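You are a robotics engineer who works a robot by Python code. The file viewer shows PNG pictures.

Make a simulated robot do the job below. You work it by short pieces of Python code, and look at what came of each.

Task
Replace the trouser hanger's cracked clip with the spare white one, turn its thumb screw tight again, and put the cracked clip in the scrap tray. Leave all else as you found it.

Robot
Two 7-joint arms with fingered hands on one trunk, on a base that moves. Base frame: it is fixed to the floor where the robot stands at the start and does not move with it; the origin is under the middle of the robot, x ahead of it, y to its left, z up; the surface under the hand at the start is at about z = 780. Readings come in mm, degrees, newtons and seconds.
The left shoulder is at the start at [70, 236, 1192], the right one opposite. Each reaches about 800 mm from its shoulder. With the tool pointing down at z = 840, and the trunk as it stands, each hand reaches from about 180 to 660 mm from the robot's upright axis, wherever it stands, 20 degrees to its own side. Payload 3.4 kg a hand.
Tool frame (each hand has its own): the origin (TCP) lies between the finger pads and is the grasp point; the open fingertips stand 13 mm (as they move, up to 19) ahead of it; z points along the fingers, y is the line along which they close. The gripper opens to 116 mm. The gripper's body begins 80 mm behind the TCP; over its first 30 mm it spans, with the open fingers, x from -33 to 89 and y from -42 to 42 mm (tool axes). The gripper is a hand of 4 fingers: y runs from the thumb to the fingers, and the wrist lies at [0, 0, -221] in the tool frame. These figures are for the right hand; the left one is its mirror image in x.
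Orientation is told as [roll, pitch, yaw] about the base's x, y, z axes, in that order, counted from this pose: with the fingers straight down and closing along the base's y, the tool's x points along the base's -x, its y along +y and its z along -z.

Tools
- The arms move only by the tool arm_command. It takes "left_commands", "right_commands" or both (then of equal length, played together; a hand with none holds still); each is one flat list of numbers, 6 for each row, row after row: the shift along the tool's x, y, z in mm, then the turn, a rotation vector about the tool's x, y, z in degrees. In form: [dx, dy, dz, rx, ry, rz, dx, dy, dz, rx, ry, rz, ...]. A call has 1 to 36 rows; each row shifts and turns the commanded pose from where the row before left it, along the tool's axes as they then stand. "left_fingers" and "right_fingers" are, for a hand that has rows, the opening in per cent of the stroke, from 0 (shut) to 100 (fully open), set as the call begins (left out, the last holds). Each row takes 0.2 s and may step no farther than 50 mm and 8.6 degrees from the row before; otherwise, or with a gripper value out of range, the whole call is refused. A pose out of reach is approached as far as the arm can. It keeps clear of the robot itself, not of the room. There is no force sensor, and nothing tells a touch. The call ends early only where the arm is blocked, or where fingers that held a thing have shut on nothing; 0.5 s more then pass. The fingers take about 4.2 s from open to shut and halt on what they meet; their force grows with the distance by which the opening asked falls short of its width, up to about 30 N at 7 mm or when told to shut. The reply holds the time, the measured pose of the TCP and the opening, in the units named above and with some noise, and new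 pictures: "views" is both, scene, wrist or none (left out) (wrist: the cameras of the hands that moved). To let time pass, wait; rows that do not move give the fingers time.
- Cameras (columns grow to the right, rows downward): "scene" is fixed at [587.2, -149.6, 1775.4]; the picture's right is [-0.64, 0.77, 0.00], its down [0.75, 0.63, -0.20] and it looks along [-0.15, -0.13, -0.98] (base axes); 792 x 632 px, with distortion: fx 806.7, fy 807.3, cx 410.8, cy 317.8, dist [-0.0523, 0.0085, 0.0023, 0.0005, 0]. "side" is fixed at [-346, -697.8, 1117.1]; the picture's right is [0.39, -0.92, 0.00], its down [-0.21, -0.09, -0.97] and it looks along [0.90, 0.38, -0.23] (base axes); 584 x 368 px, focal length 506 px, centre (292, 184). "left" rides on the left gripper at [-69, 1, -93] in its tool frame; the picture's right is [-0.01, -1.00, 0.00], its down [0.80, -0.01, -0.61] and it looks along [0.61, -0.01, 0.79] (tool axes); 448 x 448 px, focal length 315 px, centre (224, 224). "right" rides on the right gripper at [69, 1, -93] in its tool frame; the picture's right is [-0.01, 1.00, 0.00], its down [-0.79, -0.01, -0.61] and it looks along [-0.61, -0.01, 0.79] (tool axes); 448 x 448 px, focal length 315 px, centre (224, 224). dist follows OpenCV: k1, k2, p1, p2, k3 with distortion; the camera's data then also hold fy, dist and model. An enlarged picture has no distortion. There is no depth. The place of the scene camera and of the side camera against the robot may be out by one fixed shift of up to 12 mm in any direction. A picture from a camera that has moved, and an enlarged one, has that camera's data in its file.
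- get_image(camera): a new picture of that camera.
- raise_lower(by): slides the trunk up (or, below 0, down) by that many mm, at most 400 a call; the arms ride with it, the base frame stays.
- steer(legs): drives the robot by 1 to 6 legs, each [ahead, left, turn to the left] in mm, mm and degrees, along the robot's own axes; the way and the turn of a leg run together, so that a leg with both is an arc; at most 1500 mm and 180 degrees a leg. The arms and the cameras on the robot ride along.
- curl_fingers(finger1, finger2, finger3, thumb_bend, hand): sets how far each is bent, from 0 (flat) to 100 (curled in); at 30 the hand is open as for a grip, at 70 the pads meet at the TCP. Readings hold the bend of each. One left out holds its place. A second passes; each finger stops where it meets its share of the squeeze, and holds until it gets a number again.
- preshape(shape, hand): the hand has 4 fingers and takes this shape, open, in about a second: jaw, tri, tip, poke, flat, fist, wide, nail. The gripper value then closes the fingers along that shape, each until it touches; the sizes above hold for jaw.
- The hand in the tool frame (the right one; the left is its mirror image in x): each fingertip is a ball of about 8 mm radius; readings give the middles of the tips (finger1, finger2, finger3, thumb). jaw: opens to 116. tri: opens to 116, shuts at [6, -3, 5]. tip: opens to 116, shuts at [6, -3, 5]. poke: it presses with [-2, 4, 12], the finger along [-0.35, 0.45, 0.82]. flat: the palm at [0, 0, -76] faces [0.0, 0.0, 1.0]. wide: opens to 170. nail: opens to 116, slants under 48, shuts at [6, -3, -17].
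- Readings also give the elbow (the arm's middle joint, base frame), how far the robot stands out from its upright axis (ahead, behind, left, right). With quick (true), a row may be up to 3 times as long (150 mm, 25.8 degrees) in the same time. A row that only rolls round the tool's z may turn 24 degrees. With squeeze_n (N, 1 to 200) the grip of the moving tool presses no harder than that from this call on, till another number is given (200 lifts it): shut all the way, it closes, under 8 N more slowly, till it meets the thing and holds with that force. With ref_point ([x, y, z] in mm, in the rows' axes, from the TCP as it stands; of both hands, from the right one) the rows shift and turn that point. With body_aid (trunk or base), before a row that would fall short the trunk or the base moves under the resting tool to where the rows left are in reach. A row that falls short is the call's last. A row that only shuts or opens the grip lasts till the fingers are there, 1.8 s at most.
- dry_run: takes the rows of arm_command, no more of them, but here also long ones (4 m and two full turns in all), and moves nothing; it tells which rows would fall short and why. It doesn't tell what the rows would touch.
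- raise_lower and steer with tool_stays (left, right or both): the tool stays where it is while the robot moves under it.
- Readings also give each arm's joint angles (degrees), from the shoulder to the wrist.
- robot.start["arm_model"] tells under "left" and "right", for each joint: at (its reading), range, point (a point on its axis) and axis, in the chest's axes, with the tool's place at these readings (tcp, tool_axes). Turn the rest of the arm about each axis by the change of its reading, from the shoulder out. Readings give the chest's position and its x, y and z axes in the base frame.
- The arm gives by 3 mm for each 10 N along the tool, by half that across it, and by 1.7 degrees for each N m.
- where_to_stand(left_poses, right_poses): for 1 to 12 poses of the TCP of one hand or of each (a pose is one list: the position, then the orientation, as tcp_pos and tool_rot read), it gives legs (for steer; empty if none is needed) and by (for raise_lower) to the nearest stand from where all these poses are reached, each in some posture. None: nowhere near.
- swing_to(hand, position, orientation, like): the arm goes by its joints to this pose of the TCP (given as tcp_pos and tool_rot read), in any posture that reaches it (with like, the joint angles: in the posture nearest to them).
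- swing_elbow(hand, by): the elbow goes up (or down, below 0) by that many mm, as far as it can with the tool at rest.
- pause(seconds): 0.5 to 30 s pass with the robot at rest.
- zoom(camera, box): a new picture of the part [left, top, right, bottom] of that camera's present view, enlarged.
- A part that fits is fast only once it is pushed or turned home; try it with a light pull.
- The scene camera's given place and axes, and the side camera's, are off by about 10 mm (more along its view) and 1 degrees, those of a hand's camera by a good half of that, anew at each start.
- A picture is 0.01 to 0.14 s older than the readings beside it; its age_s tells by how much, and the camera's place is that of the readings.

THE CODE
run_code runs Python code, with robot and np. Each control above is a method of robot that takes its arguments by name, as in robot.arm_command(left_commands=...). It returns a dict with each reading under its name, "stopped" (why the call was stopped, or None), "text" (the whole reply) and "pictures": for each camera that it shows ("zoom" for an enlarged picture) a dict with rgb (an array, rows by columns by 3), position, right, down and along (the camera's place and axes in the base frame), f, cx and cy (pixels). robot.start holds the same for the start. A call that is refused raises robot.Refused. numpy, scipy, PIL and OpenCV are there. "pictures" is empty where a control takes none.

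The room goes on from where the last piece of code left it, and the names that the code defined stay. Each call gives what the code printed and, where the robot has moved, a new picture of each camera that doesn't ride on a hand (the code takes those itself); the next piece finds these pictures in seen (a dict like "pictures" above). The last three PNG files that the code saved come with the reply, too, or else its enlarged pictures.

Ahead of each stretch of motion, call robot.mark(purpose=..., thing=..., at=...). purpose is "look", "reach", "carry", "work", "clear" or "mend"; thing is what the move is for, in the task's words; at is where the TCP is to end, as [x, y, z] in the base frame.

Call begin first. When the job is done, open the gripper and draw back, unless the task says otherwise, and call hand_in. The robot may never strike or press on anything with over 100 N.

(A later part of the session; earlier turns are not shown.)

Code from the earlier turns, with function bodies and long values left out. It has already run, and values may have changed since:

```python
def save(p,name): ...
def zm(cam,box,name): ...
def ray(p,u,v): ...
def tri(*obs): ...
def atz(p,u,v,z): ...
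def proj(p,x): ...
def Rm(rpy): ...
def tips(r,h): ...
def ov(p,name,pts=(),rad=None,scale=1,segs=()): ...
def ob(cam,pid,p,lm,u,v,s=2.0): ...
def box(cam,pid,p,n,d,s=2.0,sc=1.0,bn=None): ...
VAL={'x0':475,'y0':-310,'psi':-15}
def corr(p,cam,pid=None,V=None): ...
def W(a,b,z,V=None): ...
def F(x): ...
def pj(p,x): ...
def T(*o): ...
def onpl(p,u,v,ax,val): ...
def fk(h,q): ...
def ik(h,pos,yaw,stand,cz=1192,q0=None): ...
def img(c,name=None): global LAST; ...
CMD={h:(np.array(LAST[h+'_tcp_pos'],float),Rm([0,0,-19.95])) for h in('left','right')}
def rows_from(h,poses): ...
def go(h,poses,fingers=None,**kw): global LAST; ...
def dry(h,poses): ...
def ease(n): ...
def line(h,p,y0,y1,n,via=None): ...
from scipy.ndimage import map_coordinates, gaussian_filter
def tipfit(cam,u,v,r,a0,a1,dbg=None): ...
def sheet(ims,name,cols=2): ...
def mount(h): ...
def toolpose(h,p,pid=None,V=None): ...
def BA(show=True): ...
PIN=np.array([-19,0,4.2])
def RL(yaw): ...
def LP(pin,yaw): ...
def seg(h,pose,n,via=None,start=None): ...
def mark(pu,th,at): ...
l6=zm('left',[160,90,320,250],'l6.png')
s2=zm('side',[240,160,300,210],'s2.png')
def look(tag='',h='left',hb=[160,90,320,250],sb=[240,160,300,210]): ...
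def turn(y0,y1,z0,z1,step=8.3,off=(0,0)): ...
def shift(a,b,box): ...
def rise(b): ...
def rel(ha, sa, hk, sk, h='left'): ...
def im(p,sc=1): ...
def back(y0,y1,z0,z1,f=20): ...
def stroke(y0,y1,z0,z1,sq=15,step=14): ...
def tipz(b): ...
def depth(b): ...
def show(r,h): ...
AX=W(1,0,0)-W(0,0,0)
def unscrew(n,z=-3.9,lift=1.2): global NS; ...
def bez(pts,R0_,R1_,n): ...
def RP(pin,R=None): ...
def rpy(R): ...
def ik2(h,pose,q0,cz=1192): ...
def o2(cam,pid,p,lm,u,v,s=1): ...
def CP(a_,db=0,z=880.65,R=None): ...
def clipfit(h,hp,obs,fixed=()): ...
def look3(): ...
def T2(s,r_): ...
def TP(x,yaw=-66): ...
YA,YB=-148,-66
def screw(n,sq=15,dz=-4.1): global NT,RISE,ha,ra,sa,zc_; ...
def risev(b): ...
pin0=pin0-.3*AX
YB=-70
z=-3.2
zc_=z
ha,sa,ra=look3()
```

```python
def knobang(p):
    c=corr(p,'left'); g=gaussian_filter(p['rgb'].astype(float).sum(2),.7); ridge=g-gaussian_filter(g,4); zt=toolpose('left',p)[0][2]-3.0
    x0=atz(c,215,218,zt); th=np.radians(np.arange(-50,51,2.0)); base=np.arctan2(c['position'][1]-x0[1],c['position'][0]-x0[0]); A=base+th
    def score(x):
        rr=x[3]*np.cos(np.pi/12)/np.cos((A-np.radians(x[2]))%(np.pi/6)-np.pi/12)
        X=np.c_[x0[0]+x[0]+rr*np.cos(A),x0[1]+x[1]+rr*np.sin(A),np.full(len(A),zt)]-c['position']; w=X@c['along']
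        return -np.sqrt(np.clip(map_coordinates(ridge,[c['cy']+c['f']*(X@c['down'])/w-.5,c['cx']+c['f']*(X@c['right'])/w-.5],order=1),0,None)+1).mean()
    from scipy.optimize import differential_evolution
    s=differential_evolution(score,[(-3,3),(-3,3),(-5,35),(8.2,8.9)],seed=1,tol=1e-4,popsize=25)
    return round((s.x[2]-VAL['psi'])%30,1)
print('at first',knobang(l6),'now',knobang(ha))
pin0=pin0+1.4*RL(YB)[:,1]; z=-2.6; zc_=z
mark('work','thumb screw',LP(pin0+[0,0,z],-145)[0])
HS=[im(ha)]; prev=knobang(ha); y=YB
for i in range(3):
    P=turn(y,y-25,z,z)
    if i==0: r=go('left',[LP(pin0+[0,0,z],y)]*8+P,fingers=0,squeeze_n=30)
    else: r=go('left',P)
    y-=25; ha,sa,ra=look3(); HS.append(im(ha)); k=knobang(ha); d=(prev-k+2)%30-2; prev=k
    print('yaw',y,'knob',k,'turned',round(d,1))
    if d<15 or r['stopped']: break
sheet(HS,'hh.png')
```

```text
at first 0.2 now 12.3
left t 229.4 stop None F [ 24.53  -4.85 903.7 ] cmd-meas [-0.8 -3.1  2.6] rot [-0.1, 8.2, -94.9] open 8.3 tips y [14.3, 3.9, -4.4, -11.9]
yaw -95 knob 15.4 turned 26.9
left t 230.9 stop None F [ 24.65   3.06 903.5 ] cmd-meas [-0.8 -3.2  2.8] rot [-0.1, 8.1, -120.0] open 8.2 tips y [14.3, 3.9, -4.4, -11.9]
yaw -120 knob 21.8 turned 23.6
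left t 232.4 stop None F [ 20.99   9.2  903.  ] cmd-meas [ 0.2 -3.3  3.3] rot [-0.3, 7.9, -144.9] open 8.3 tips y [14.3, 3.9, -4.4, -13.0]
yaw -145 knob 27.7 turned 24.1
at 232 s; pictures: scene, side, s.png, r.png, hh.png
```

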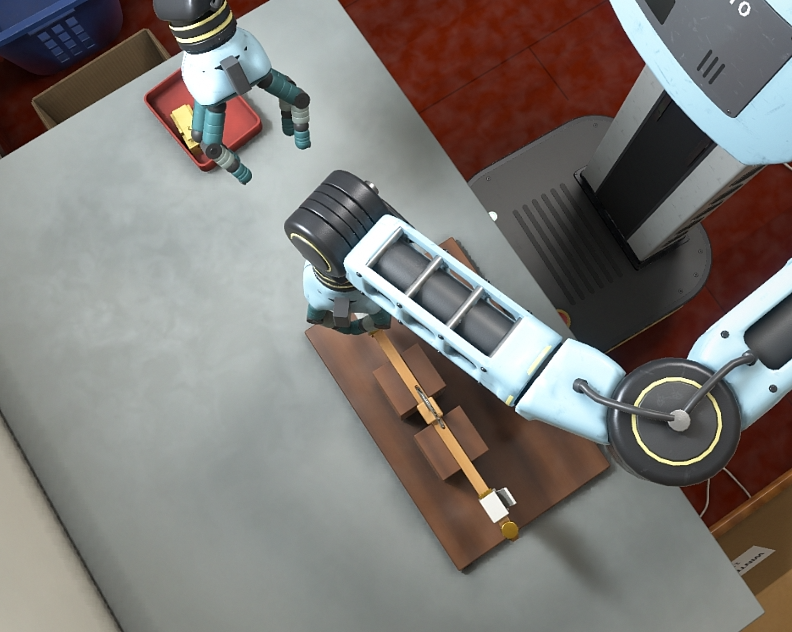

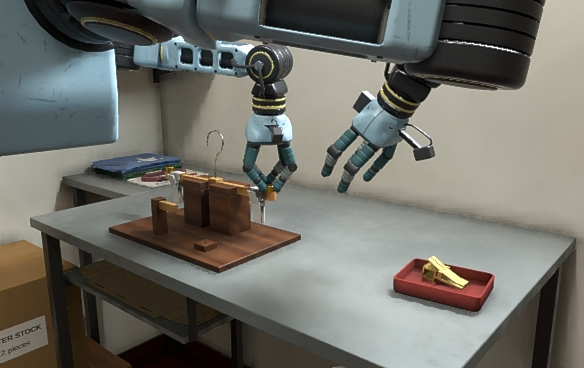

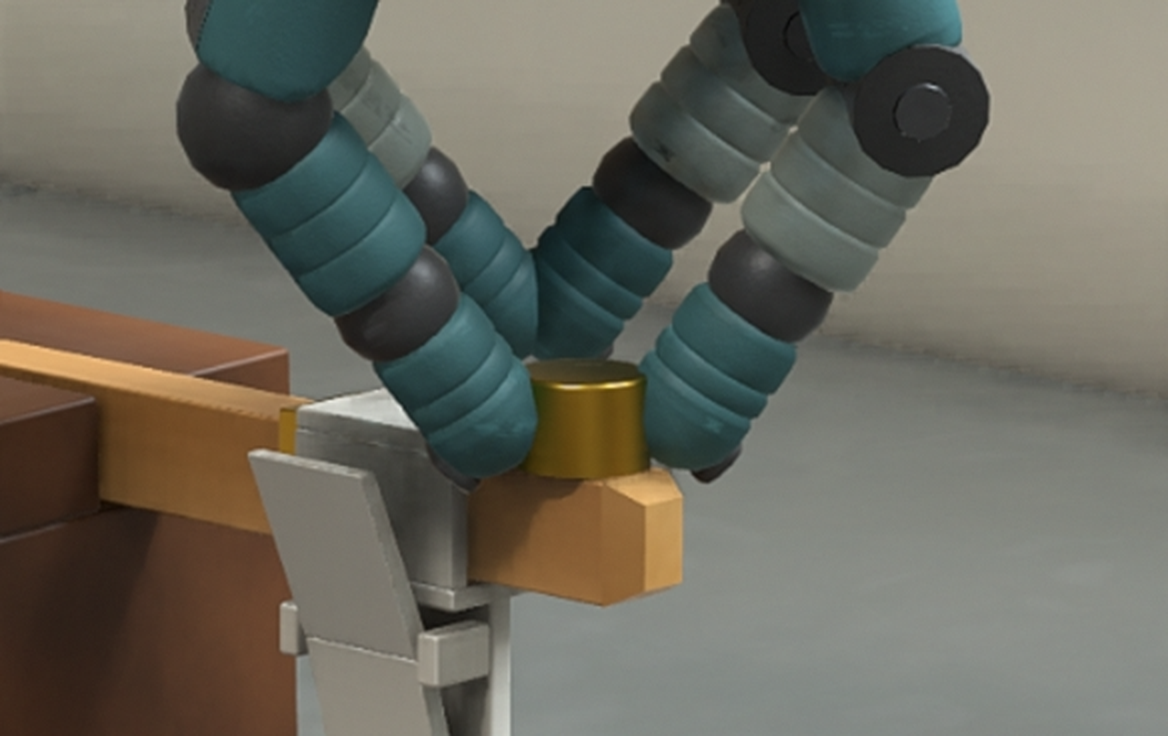

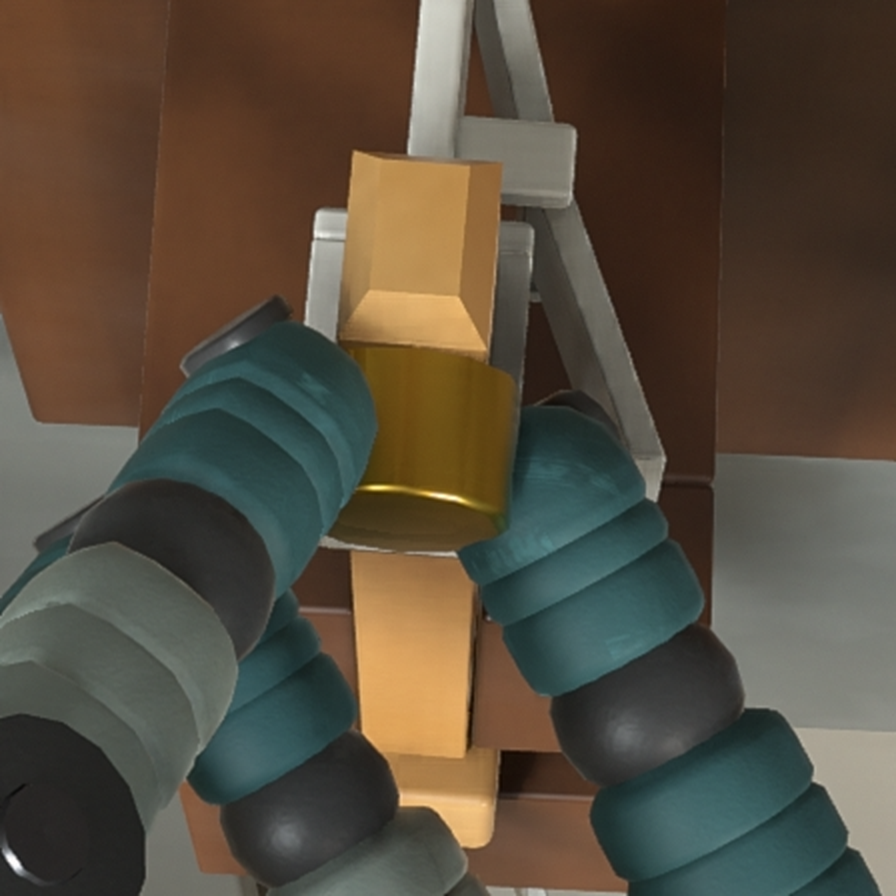

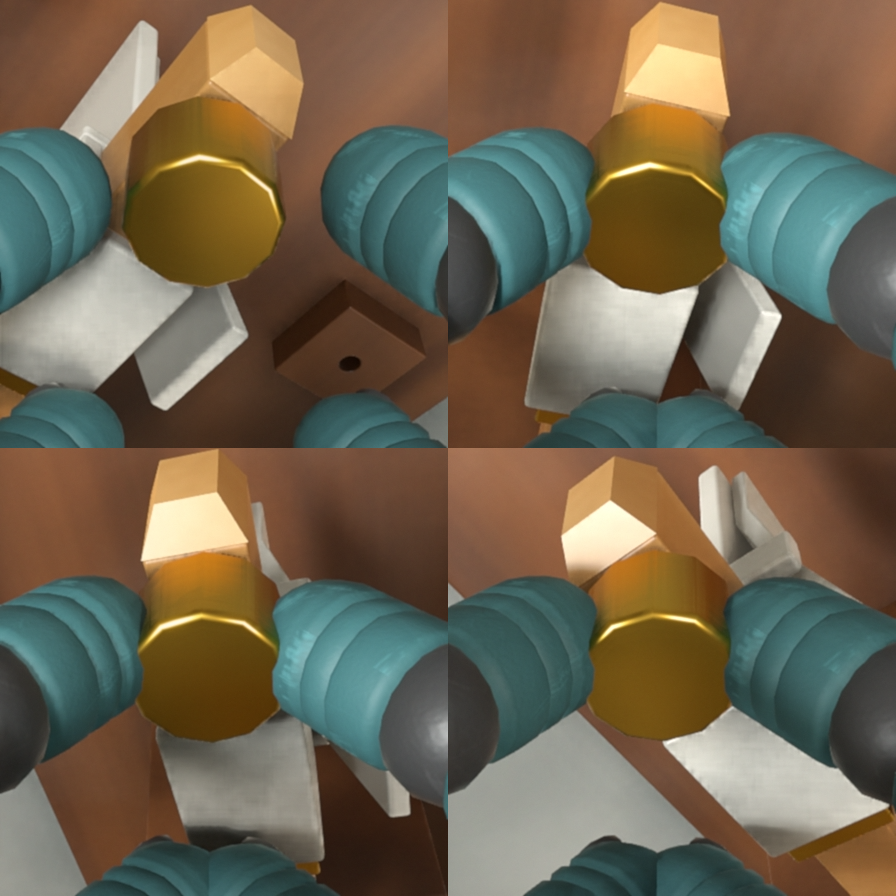

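```python
print(risev(sa))
YB=-73; z=-2.6; pin0=pin0-.5*AX
mark('work','thumb screw',LP(pin0+[0,0,z],YB)[0])
r=back(-145,YB,zc_,z); zc_=z
ha,sa,ra=look3(); HS=[im(ha)]; prev=knobang(ha); print('knob',prev); y=YB
mark('work','thumb screw',LP(pin0+[0,0,z],-133)[0])
for i in range(3):
    P=turn(y,y-20,z-.6,z-.6)
    if i==0: r=go('left',[CMD['left']]+P,fingers=0,squeeze_n=25)
    else: r=go('left',P)
    y-=20; ha,sa,ra=look3(); HS.append(im(ha)); k=knobang(ha); d=(prev-k+4)%30-4; prev=k
    print('yaw',y,'knob',k,'turned',round(d,1))
    if d<13 or r['stopped']: break
sheet(HS,'hh.png')
```

```text
(0.27, array([-6.04,  2.89]))
left t 234.8 stop None F [ 21.01 -11.2  904.  ] cmd-meas [-0.7 -2.8  2.3] rot [-0.2, 8.3, -73.0] open 24.6 tips y [19.4, 20.3, -19.3, -20.8]
knob 25.4
left t 237.5 stop None F [ 24.39  -7.01 902.2 ] cmd-meas [ 0.6 -4.   3.5] rot [-0.2, 8.3, -93.0] open 9.4 tips y [14.7, 4.5, -4.7, -13.1]
yaw -93 knob 8.5 turned 16.9
left t 238.8 stop None F [2.586e+01 1.800e-01 9.019e+02] cmd-meas [-0.6 -4.7  3.8] rot [-0.3, 8.4, -112.9] open 9.9 tips y [14.7, 4.5, -4.7, -12.9]
yaw -113 knob 23.5 turned 15.0
left t 240.1 stop None F [ 23.26   6.73 902.5 ] cmd-meas [-0.8 -3.8  3.2] rot [-0.4, 8.2, -132.9] open 9.4 tips y [14.0, 4.5, -4.7, -12.9]
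yaw -133 knob 6.1 turned 17.4
at 240 s; pictures: scene, side, s.png, r.png, hh.png
```

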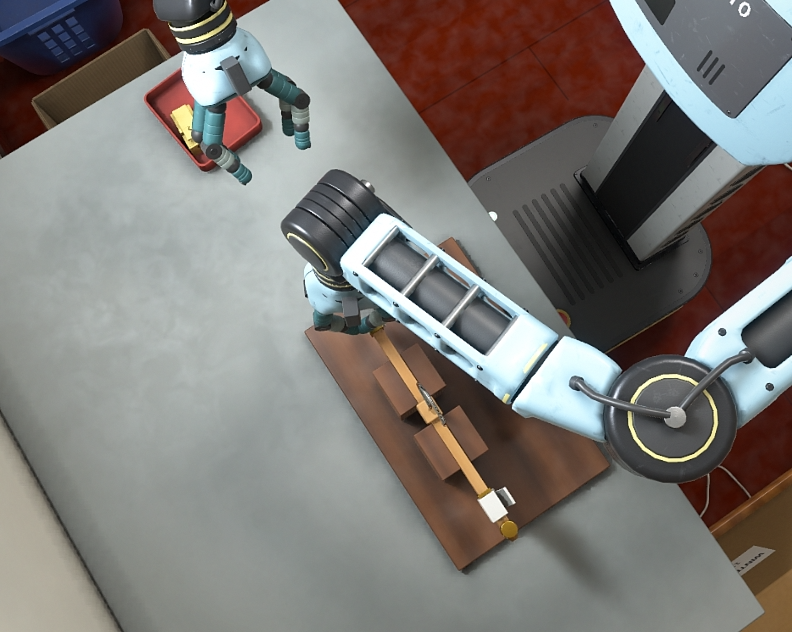

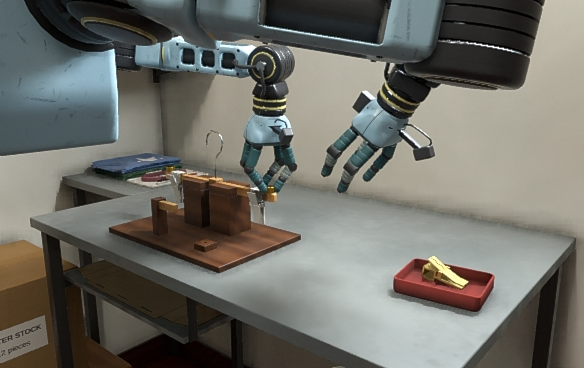

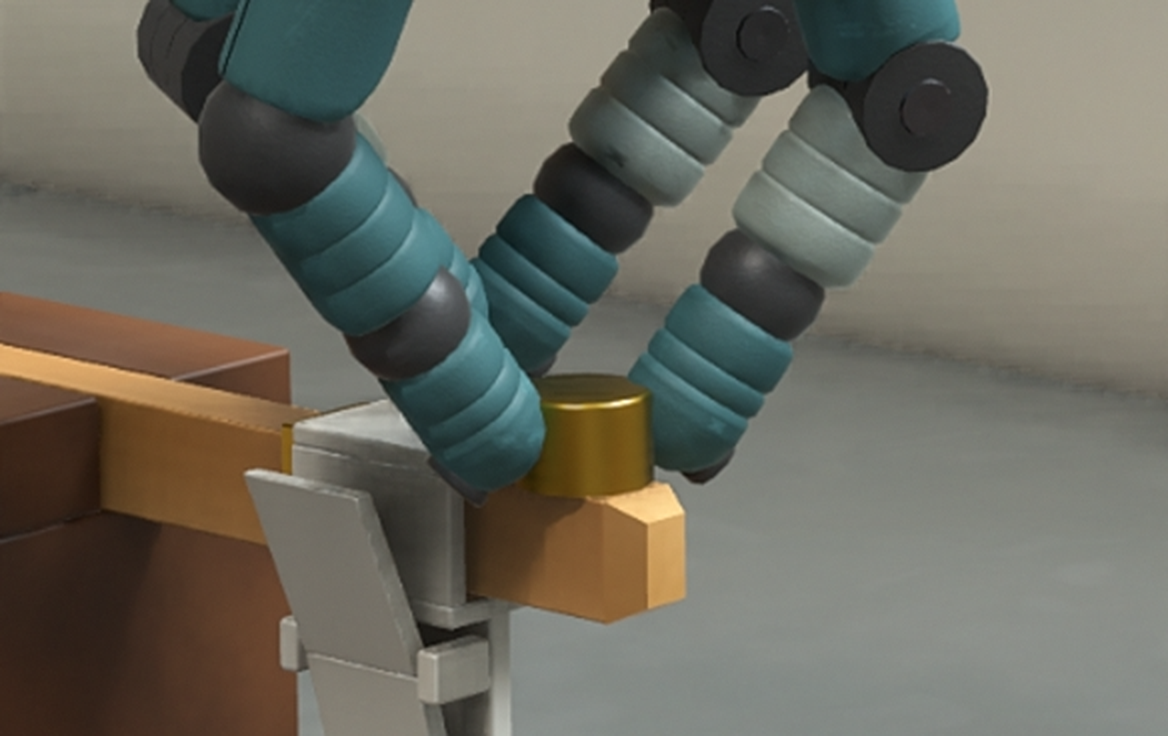

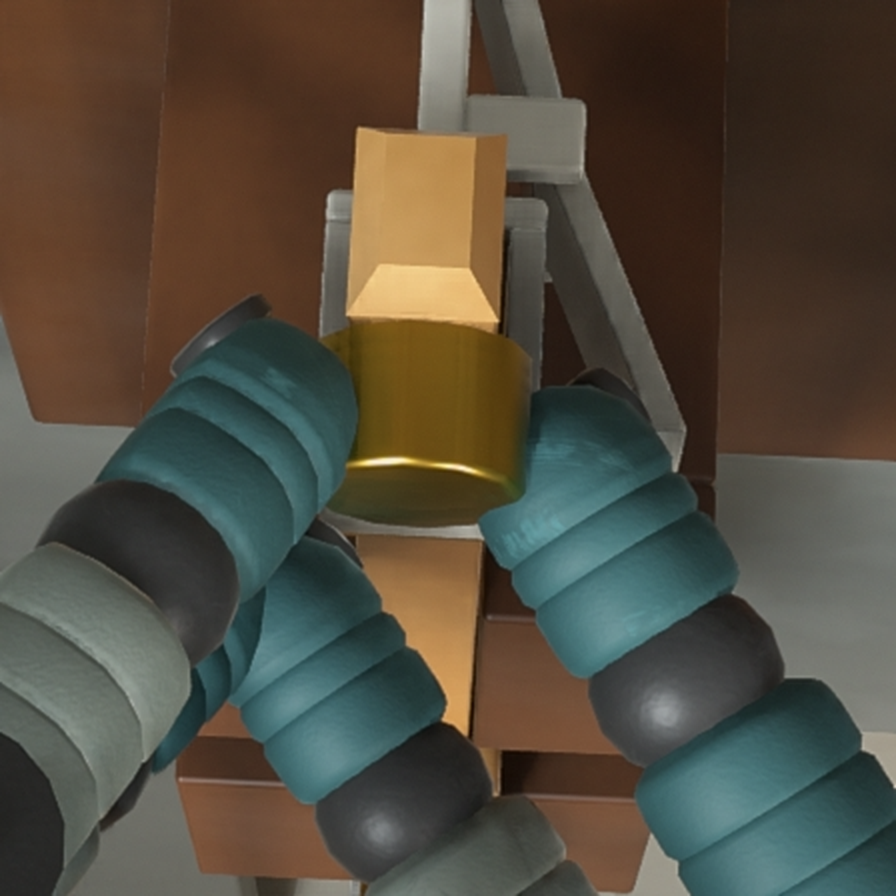

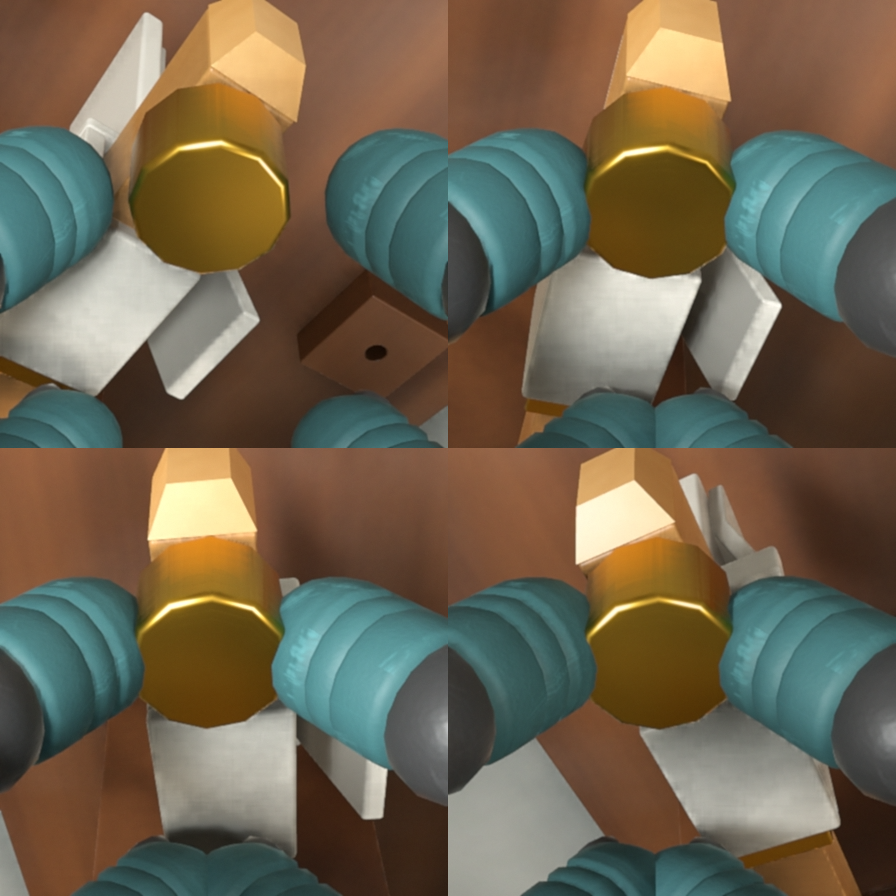

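```python
mark('work','thumb screw',LP(pin0+[0,0,z-.6],-147)[0])
r=go('left',turn(-133,-147,z-.6,z-.6)); zc_=z-.6
ha,sa,ra=look3(); k=knobang(ha); print('knob',k,'turned',(prev-k+4)%30-4,risev(sa)); prev=k
```

```text
left t 241.1 stop None F [ 20.14  10.51 902.3 ] cmd-meas [-0.6 -3.1  3.4] rot [-0.3, 8.1, -146.3] open 9.4 tips y [14.0, 4.5, -4.7, -13.3]
knob 4.0 turned 2.0999999999999996 (-0.04, array([-5.7 ,  0.51]))
at 241 s; pictures: scene, side, h.png, s.png, r.png
```

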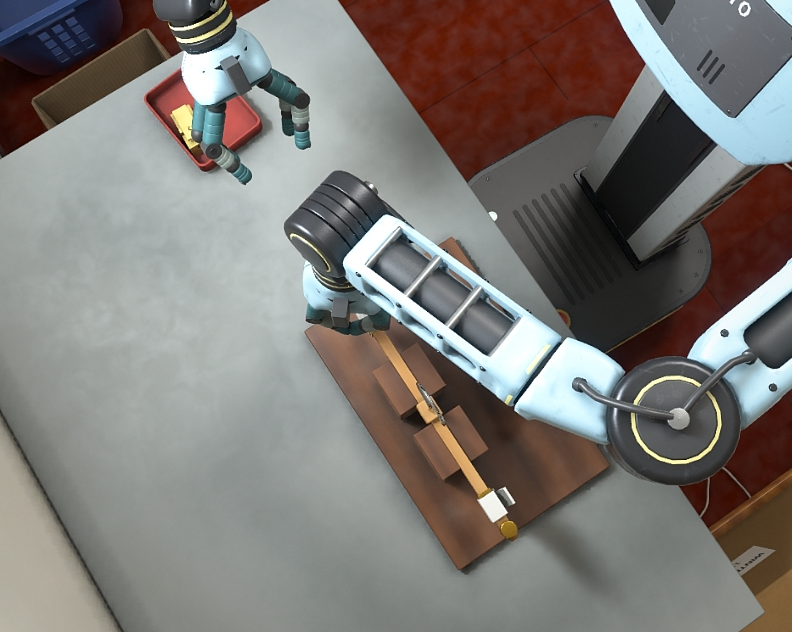

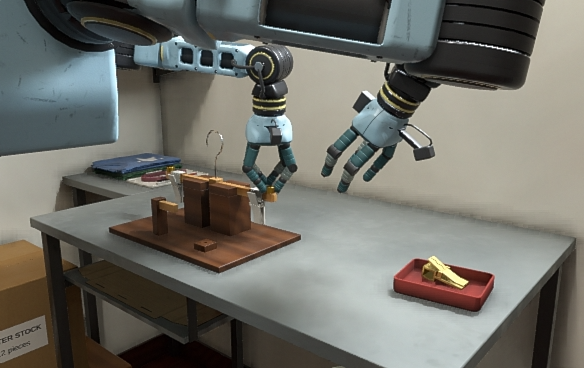

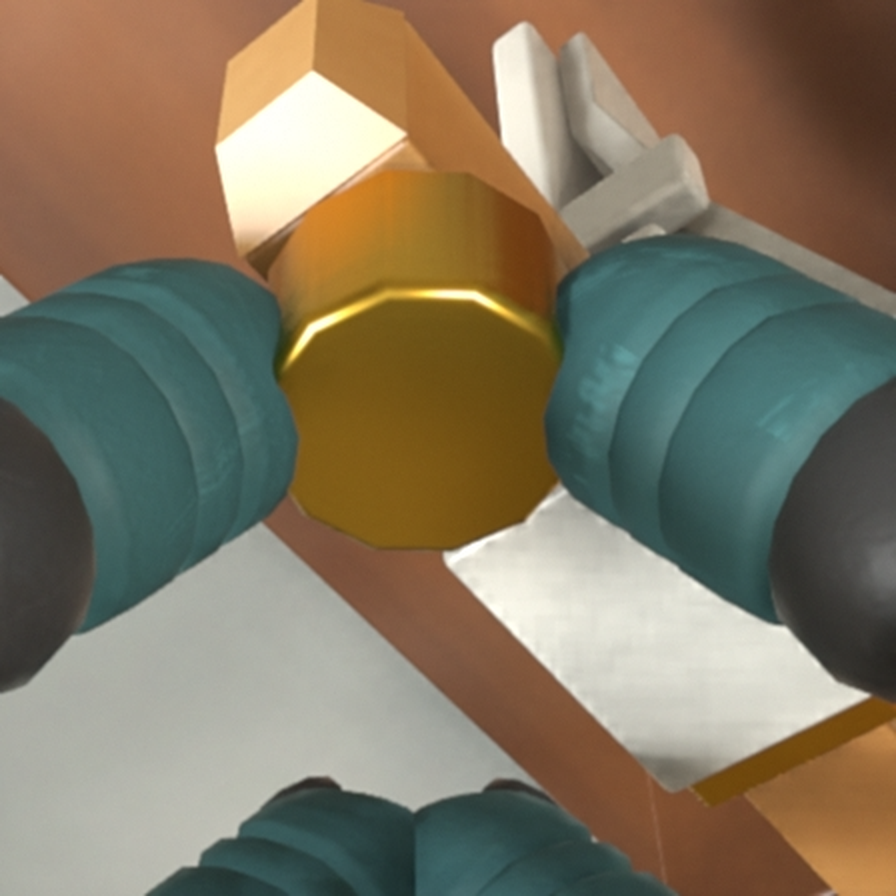

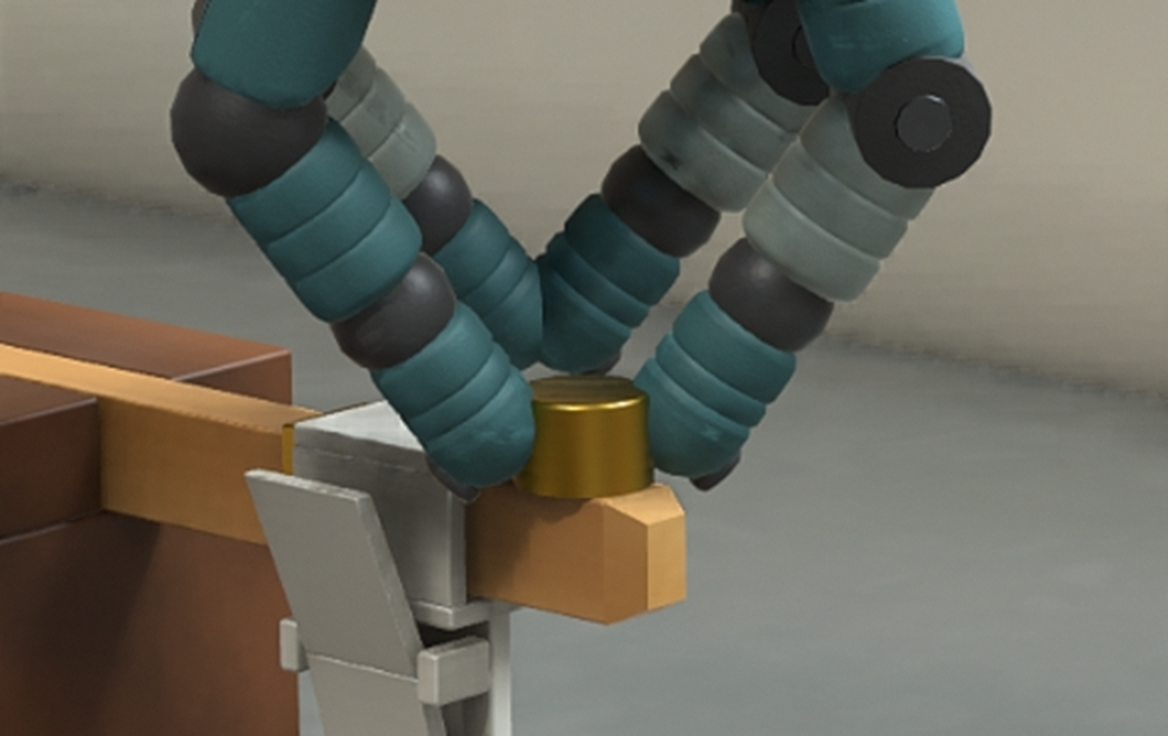

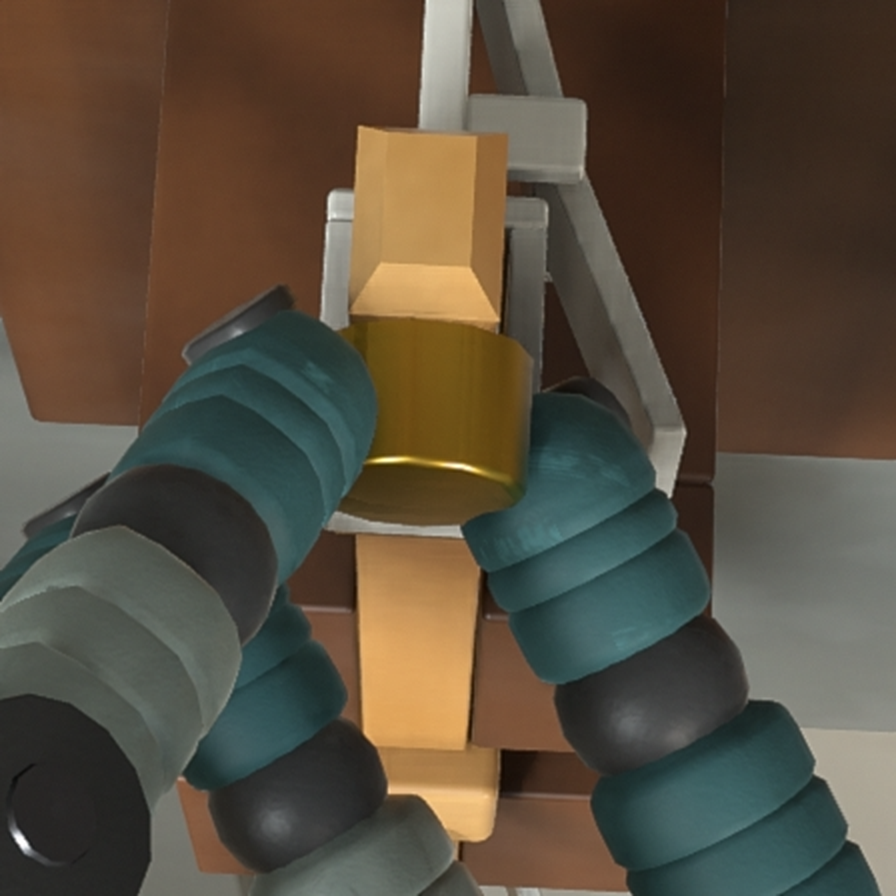

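```python
z=-3.2; pin0=pin0-1.0*AX
mark('work','thumb screw',LP(pin0+[0,0,z],-100)[0])
r=back(-147,-100,zc_,z); zc_=z
ha,sa,ra=look3(); HS=[im(ha)]; prev=knobang(ha); print('knob',prev)
mark('work','thumb screw',LP(pin0+[0,0,z],-124)[0])
r=go('left',[CMD['left']]+turn(-100,-124,z-.3,z-.6,step=6),fingers=0,squeeze_n=30); zc_=z-.6
ha,sa,ra=look3(); HS.append(im(ha)); k=knobang(ha); print('knob',k,'turned',(prev-k+4)%30-4); sheet(HS,'hh.png')
```

```text
left t 243.4 stop None F [ 24.2   -2.87 900.  ] cmd-meas [-1.4 -3.8  5.7] rot [-0.3, 8.1, -100.0] open 24.0 tips y [20.1, 18.5, -20.5, -20.3]
knob 3.1
left t 246.3 stop None F [ 23.03   4.6  902.2 ] cmd-meas [-1.2 -3.3  2.9] rot [-0.2, 8.5, -123.1] open 10.9 tips y [16.2, -3.6, -9.0, -11.3]
knob 2.8 turned 0.3000000000000007
at 246 s; pictures: scene, side, s.png, r.png, hh.png
```

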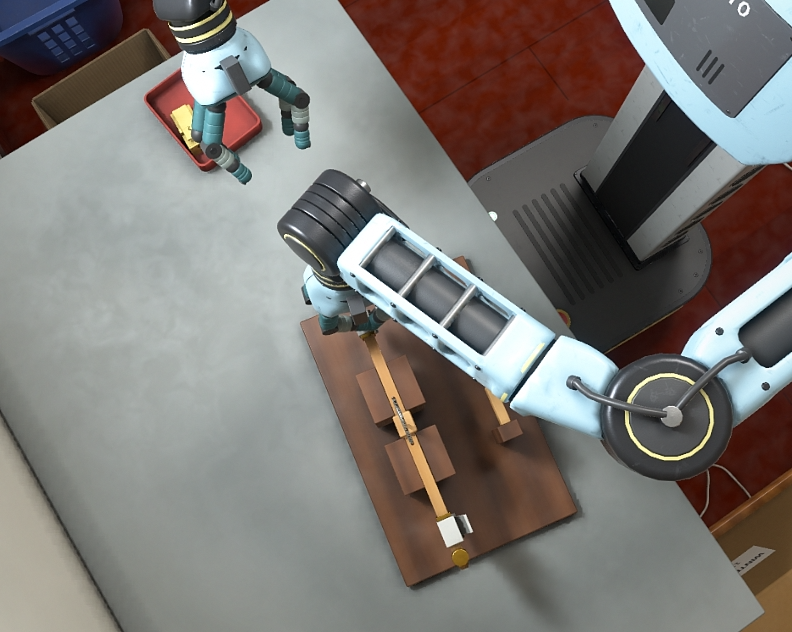

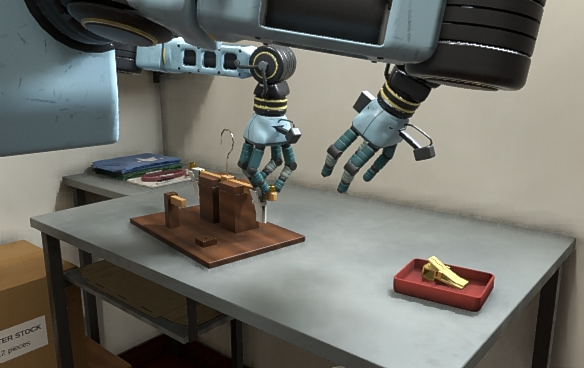

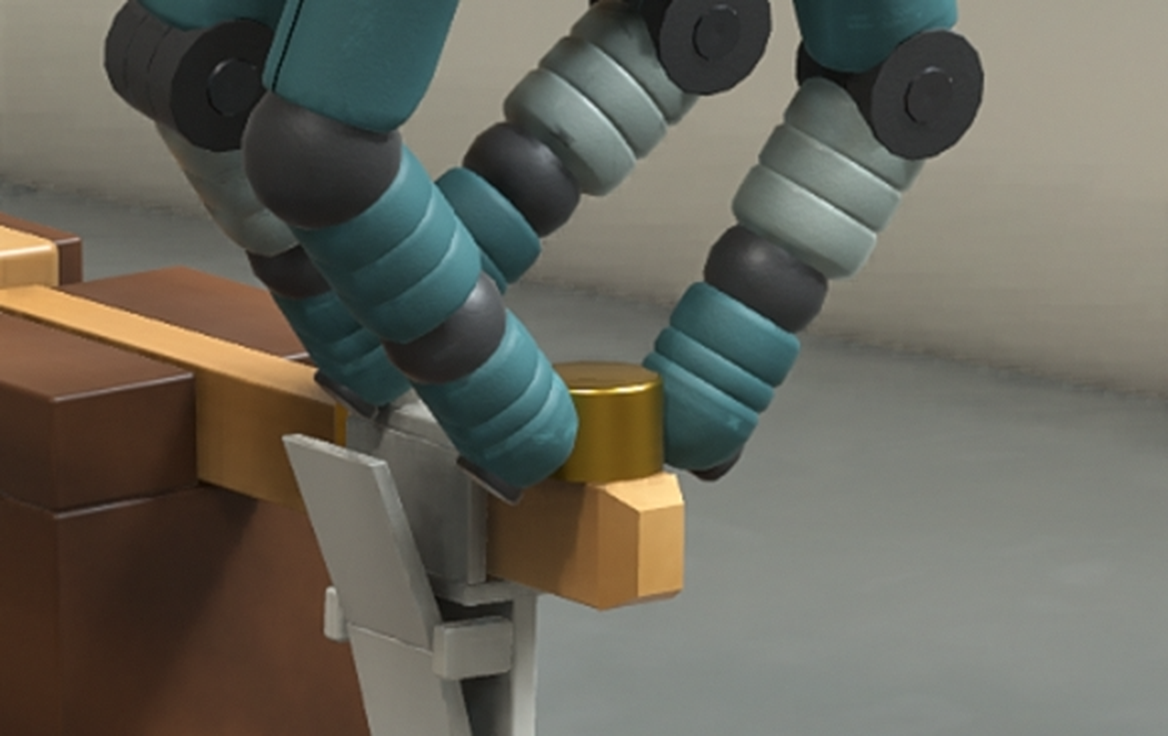

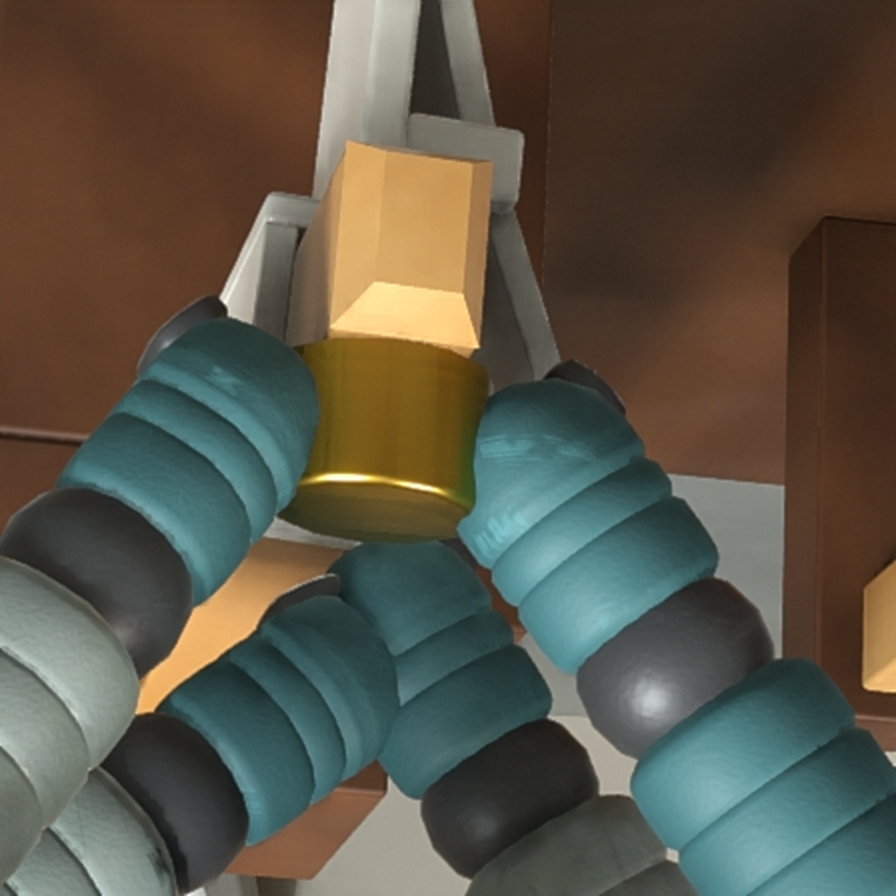

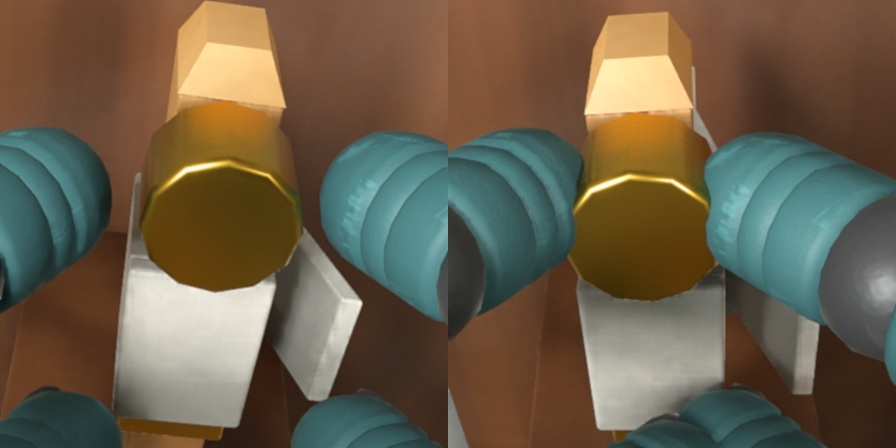

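```python
mark('mend','thumb screw',LP(pin0+[0,0,-1.8],-86)[0])
P=[CMD['left']]
for t in ease(6):
    TILT=8+4*t; P.append(LP(pin0+[0,0,zc_+(-1.8-zc_)*min(1,2*t)],-124+38*t))
zc_=-1.8
r=go('left',P,fingers=20)
ha,sa,ra=look3(); prev=knobang(ha); print('knob',prev)
y7=robot.zoom(camera='scene',box=[290,220,620,600])['pictures']['zoom']
```

```text
left t 248.9 stop None F [ 22.66  -7.52 904.6 ] cmd-meas [-0.9 -4.   3.8] rot [-0.5, 12.5, -86.2] open 23.5 tips y [19.5, 19.0, -20.0, -18.9]
knob 21.9
at 249 s; pictures: scene, side, h.png, s.png, r.png
```

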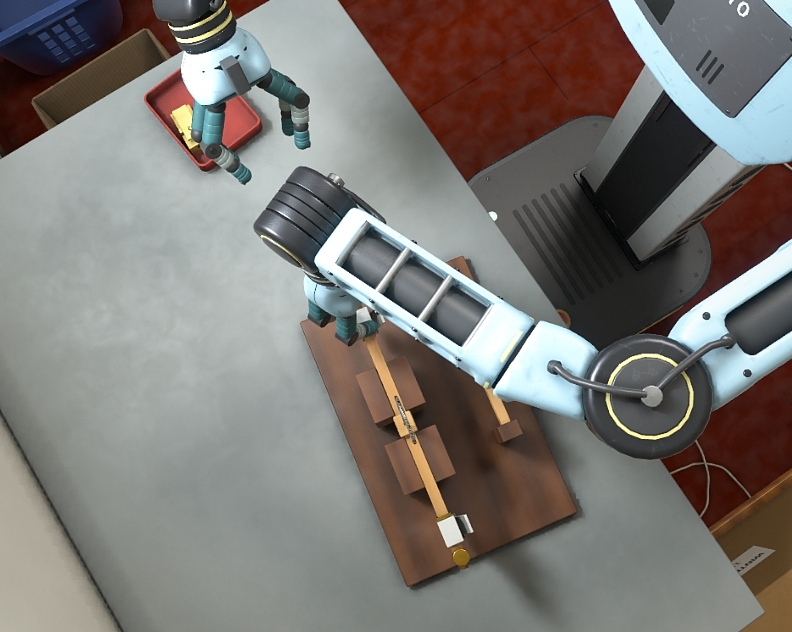

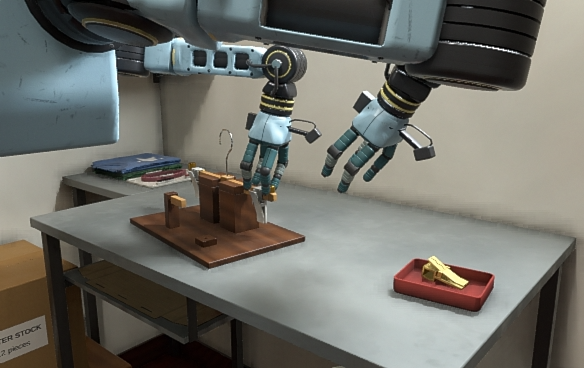

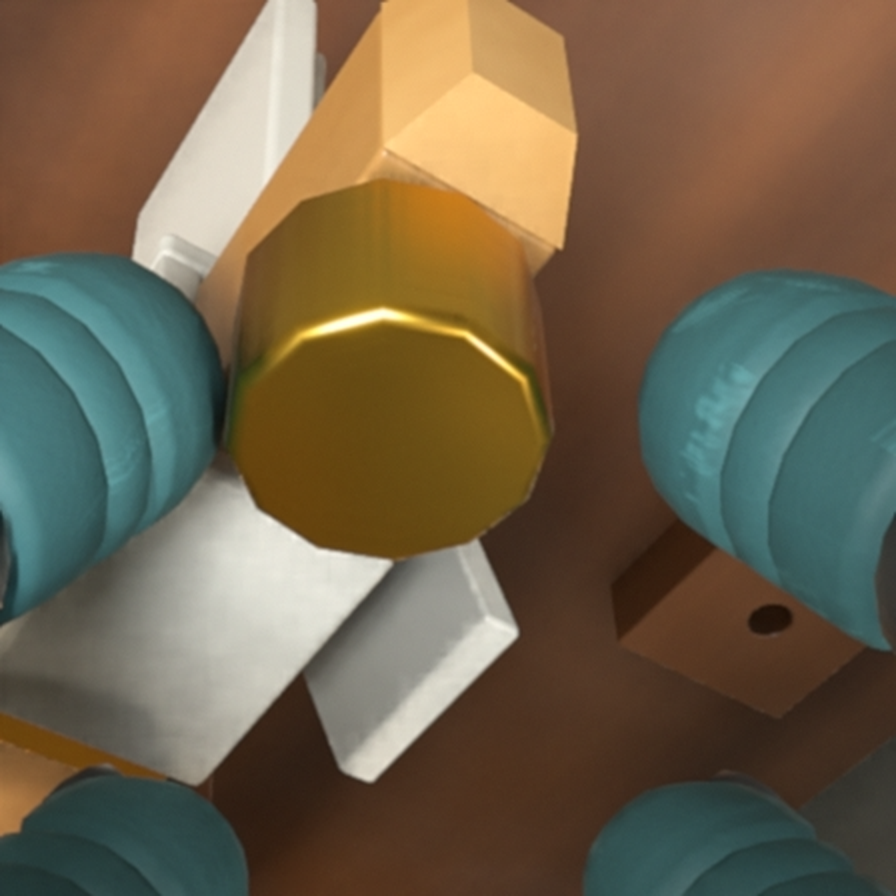

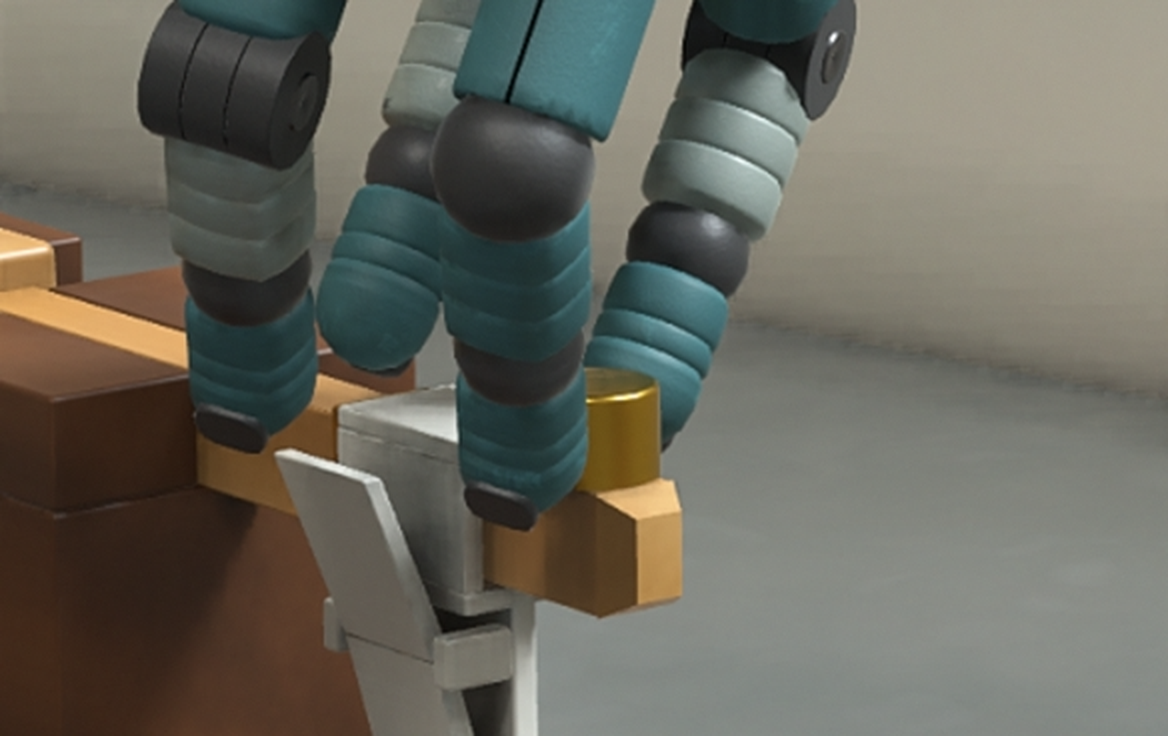

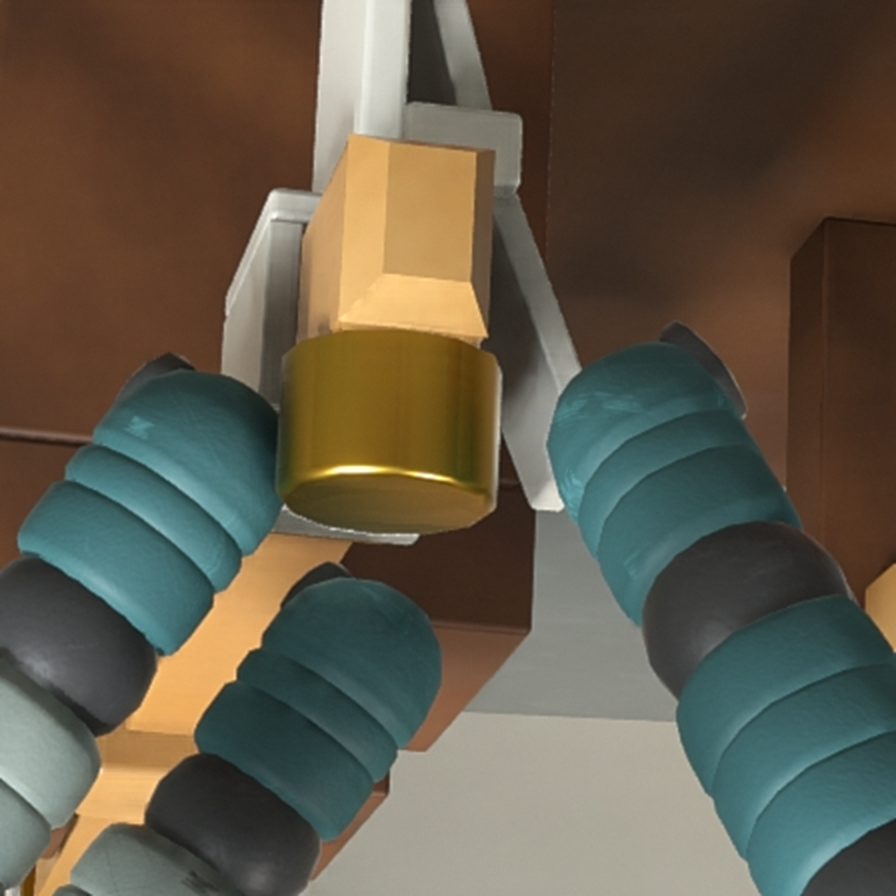

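```python
def knobang(p,uv=(215,218)):
    c=corr(p,'left'); g=gaussian_filter(p['rgb'].astype(float).sum(2),.7); ridge=g-gaussian_filter(g,4); tp,tR=toolpose('left',p); zt=(tp+tR@PIN)[2]+3.7
    x0=atz(c,*uv,zt); th=np.radians(np.arange(-55,56,1.5)); base=np.arctan2(c['position'][1]-x0[1],c['position'][0]-x0[0]); A=base+th
    def score(x):
        rr=x[3]*np.cos(np.pi/12)/np.cos((A-np.radians(x[2]))%(np.pi/6)-np.pi/12)
        X=np.c_[x0[0]+x[0]+rr*np.cos(A),x0[1]+x[1]+rr*np.sin(A),np.full(len(A),zt)]-c['position']; w=X@c['along']
        return -np.sqrt(np.clip(map_coordinates(ridge,[c['cy']+c['f']*(X@c['down'])/w-.5,c['cx']+c['f']*(X@c['right'])/w-.5],order=1),0,None)+1).mean()
    from scipy.optimize import differential_evolution
    s=min((differential_evolution(score,[(-4,4),(-4,4),(a0,a0+15),(8.2,8.9)],seed=1,tol=1e-4,popsize=25) for a0 in(0,10,20)),key=lambda s:s.fun)
    return round((s.x[2]-VAL['psi'])%30,1)
print('knob',knobang(ha,(195,217)))
a,b=corr(ha,'left'),corr(sa,'side')
k=tri((a,390/2,435/2),(b,592/2,384/2)); m=tri((a,432/2,398/2),(b,583/2,420/2)); print(F(k[0]),k[1],F(m[0]),m[1]); d=k[0]-m[0]; print('knob-pinch',d,RL(-86).T@d)
```

```text
knob 22.5
[  7.07   1.65 900.1 ] [0.4, 0.4] [ 6.65e+00 -7.30e-01  8.96e+02] [0.3, 0.3]
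knob-pinch [ 2.4 -0.3  4.1] [ 0.39595136  2.37322678 -4.10743438]
at 249 s; pictures: none, as the robot has not moved
```

```python
pin0=pin0+[2.4,-0.3,0]; z=-1.3; zc_=z
mark('mend','thumb screw',LP(pin0+[0,0,z],-92)[0])
r=go('left',[LP(pin0+[0,0,z],-92)]*2)
ha,sa,ra=look3(); print('pinch z by reading',r['left_tcp_pos'][2]+(RL(-92)@PIN)[2])
```

```text
left t 249.7 stop None F [ 23.    -3.34 905.6 ] cmd-meas [-0.8 -3.4  3.3] rot [-0.3, 12.1, -92.0] open 23.5 tips y [19.5, 19.0, -20.0, -18.9]
pinch z by reading 897.5414579513806
at 250 s; pictures: scene, side, h.png, s.png, r.png
```

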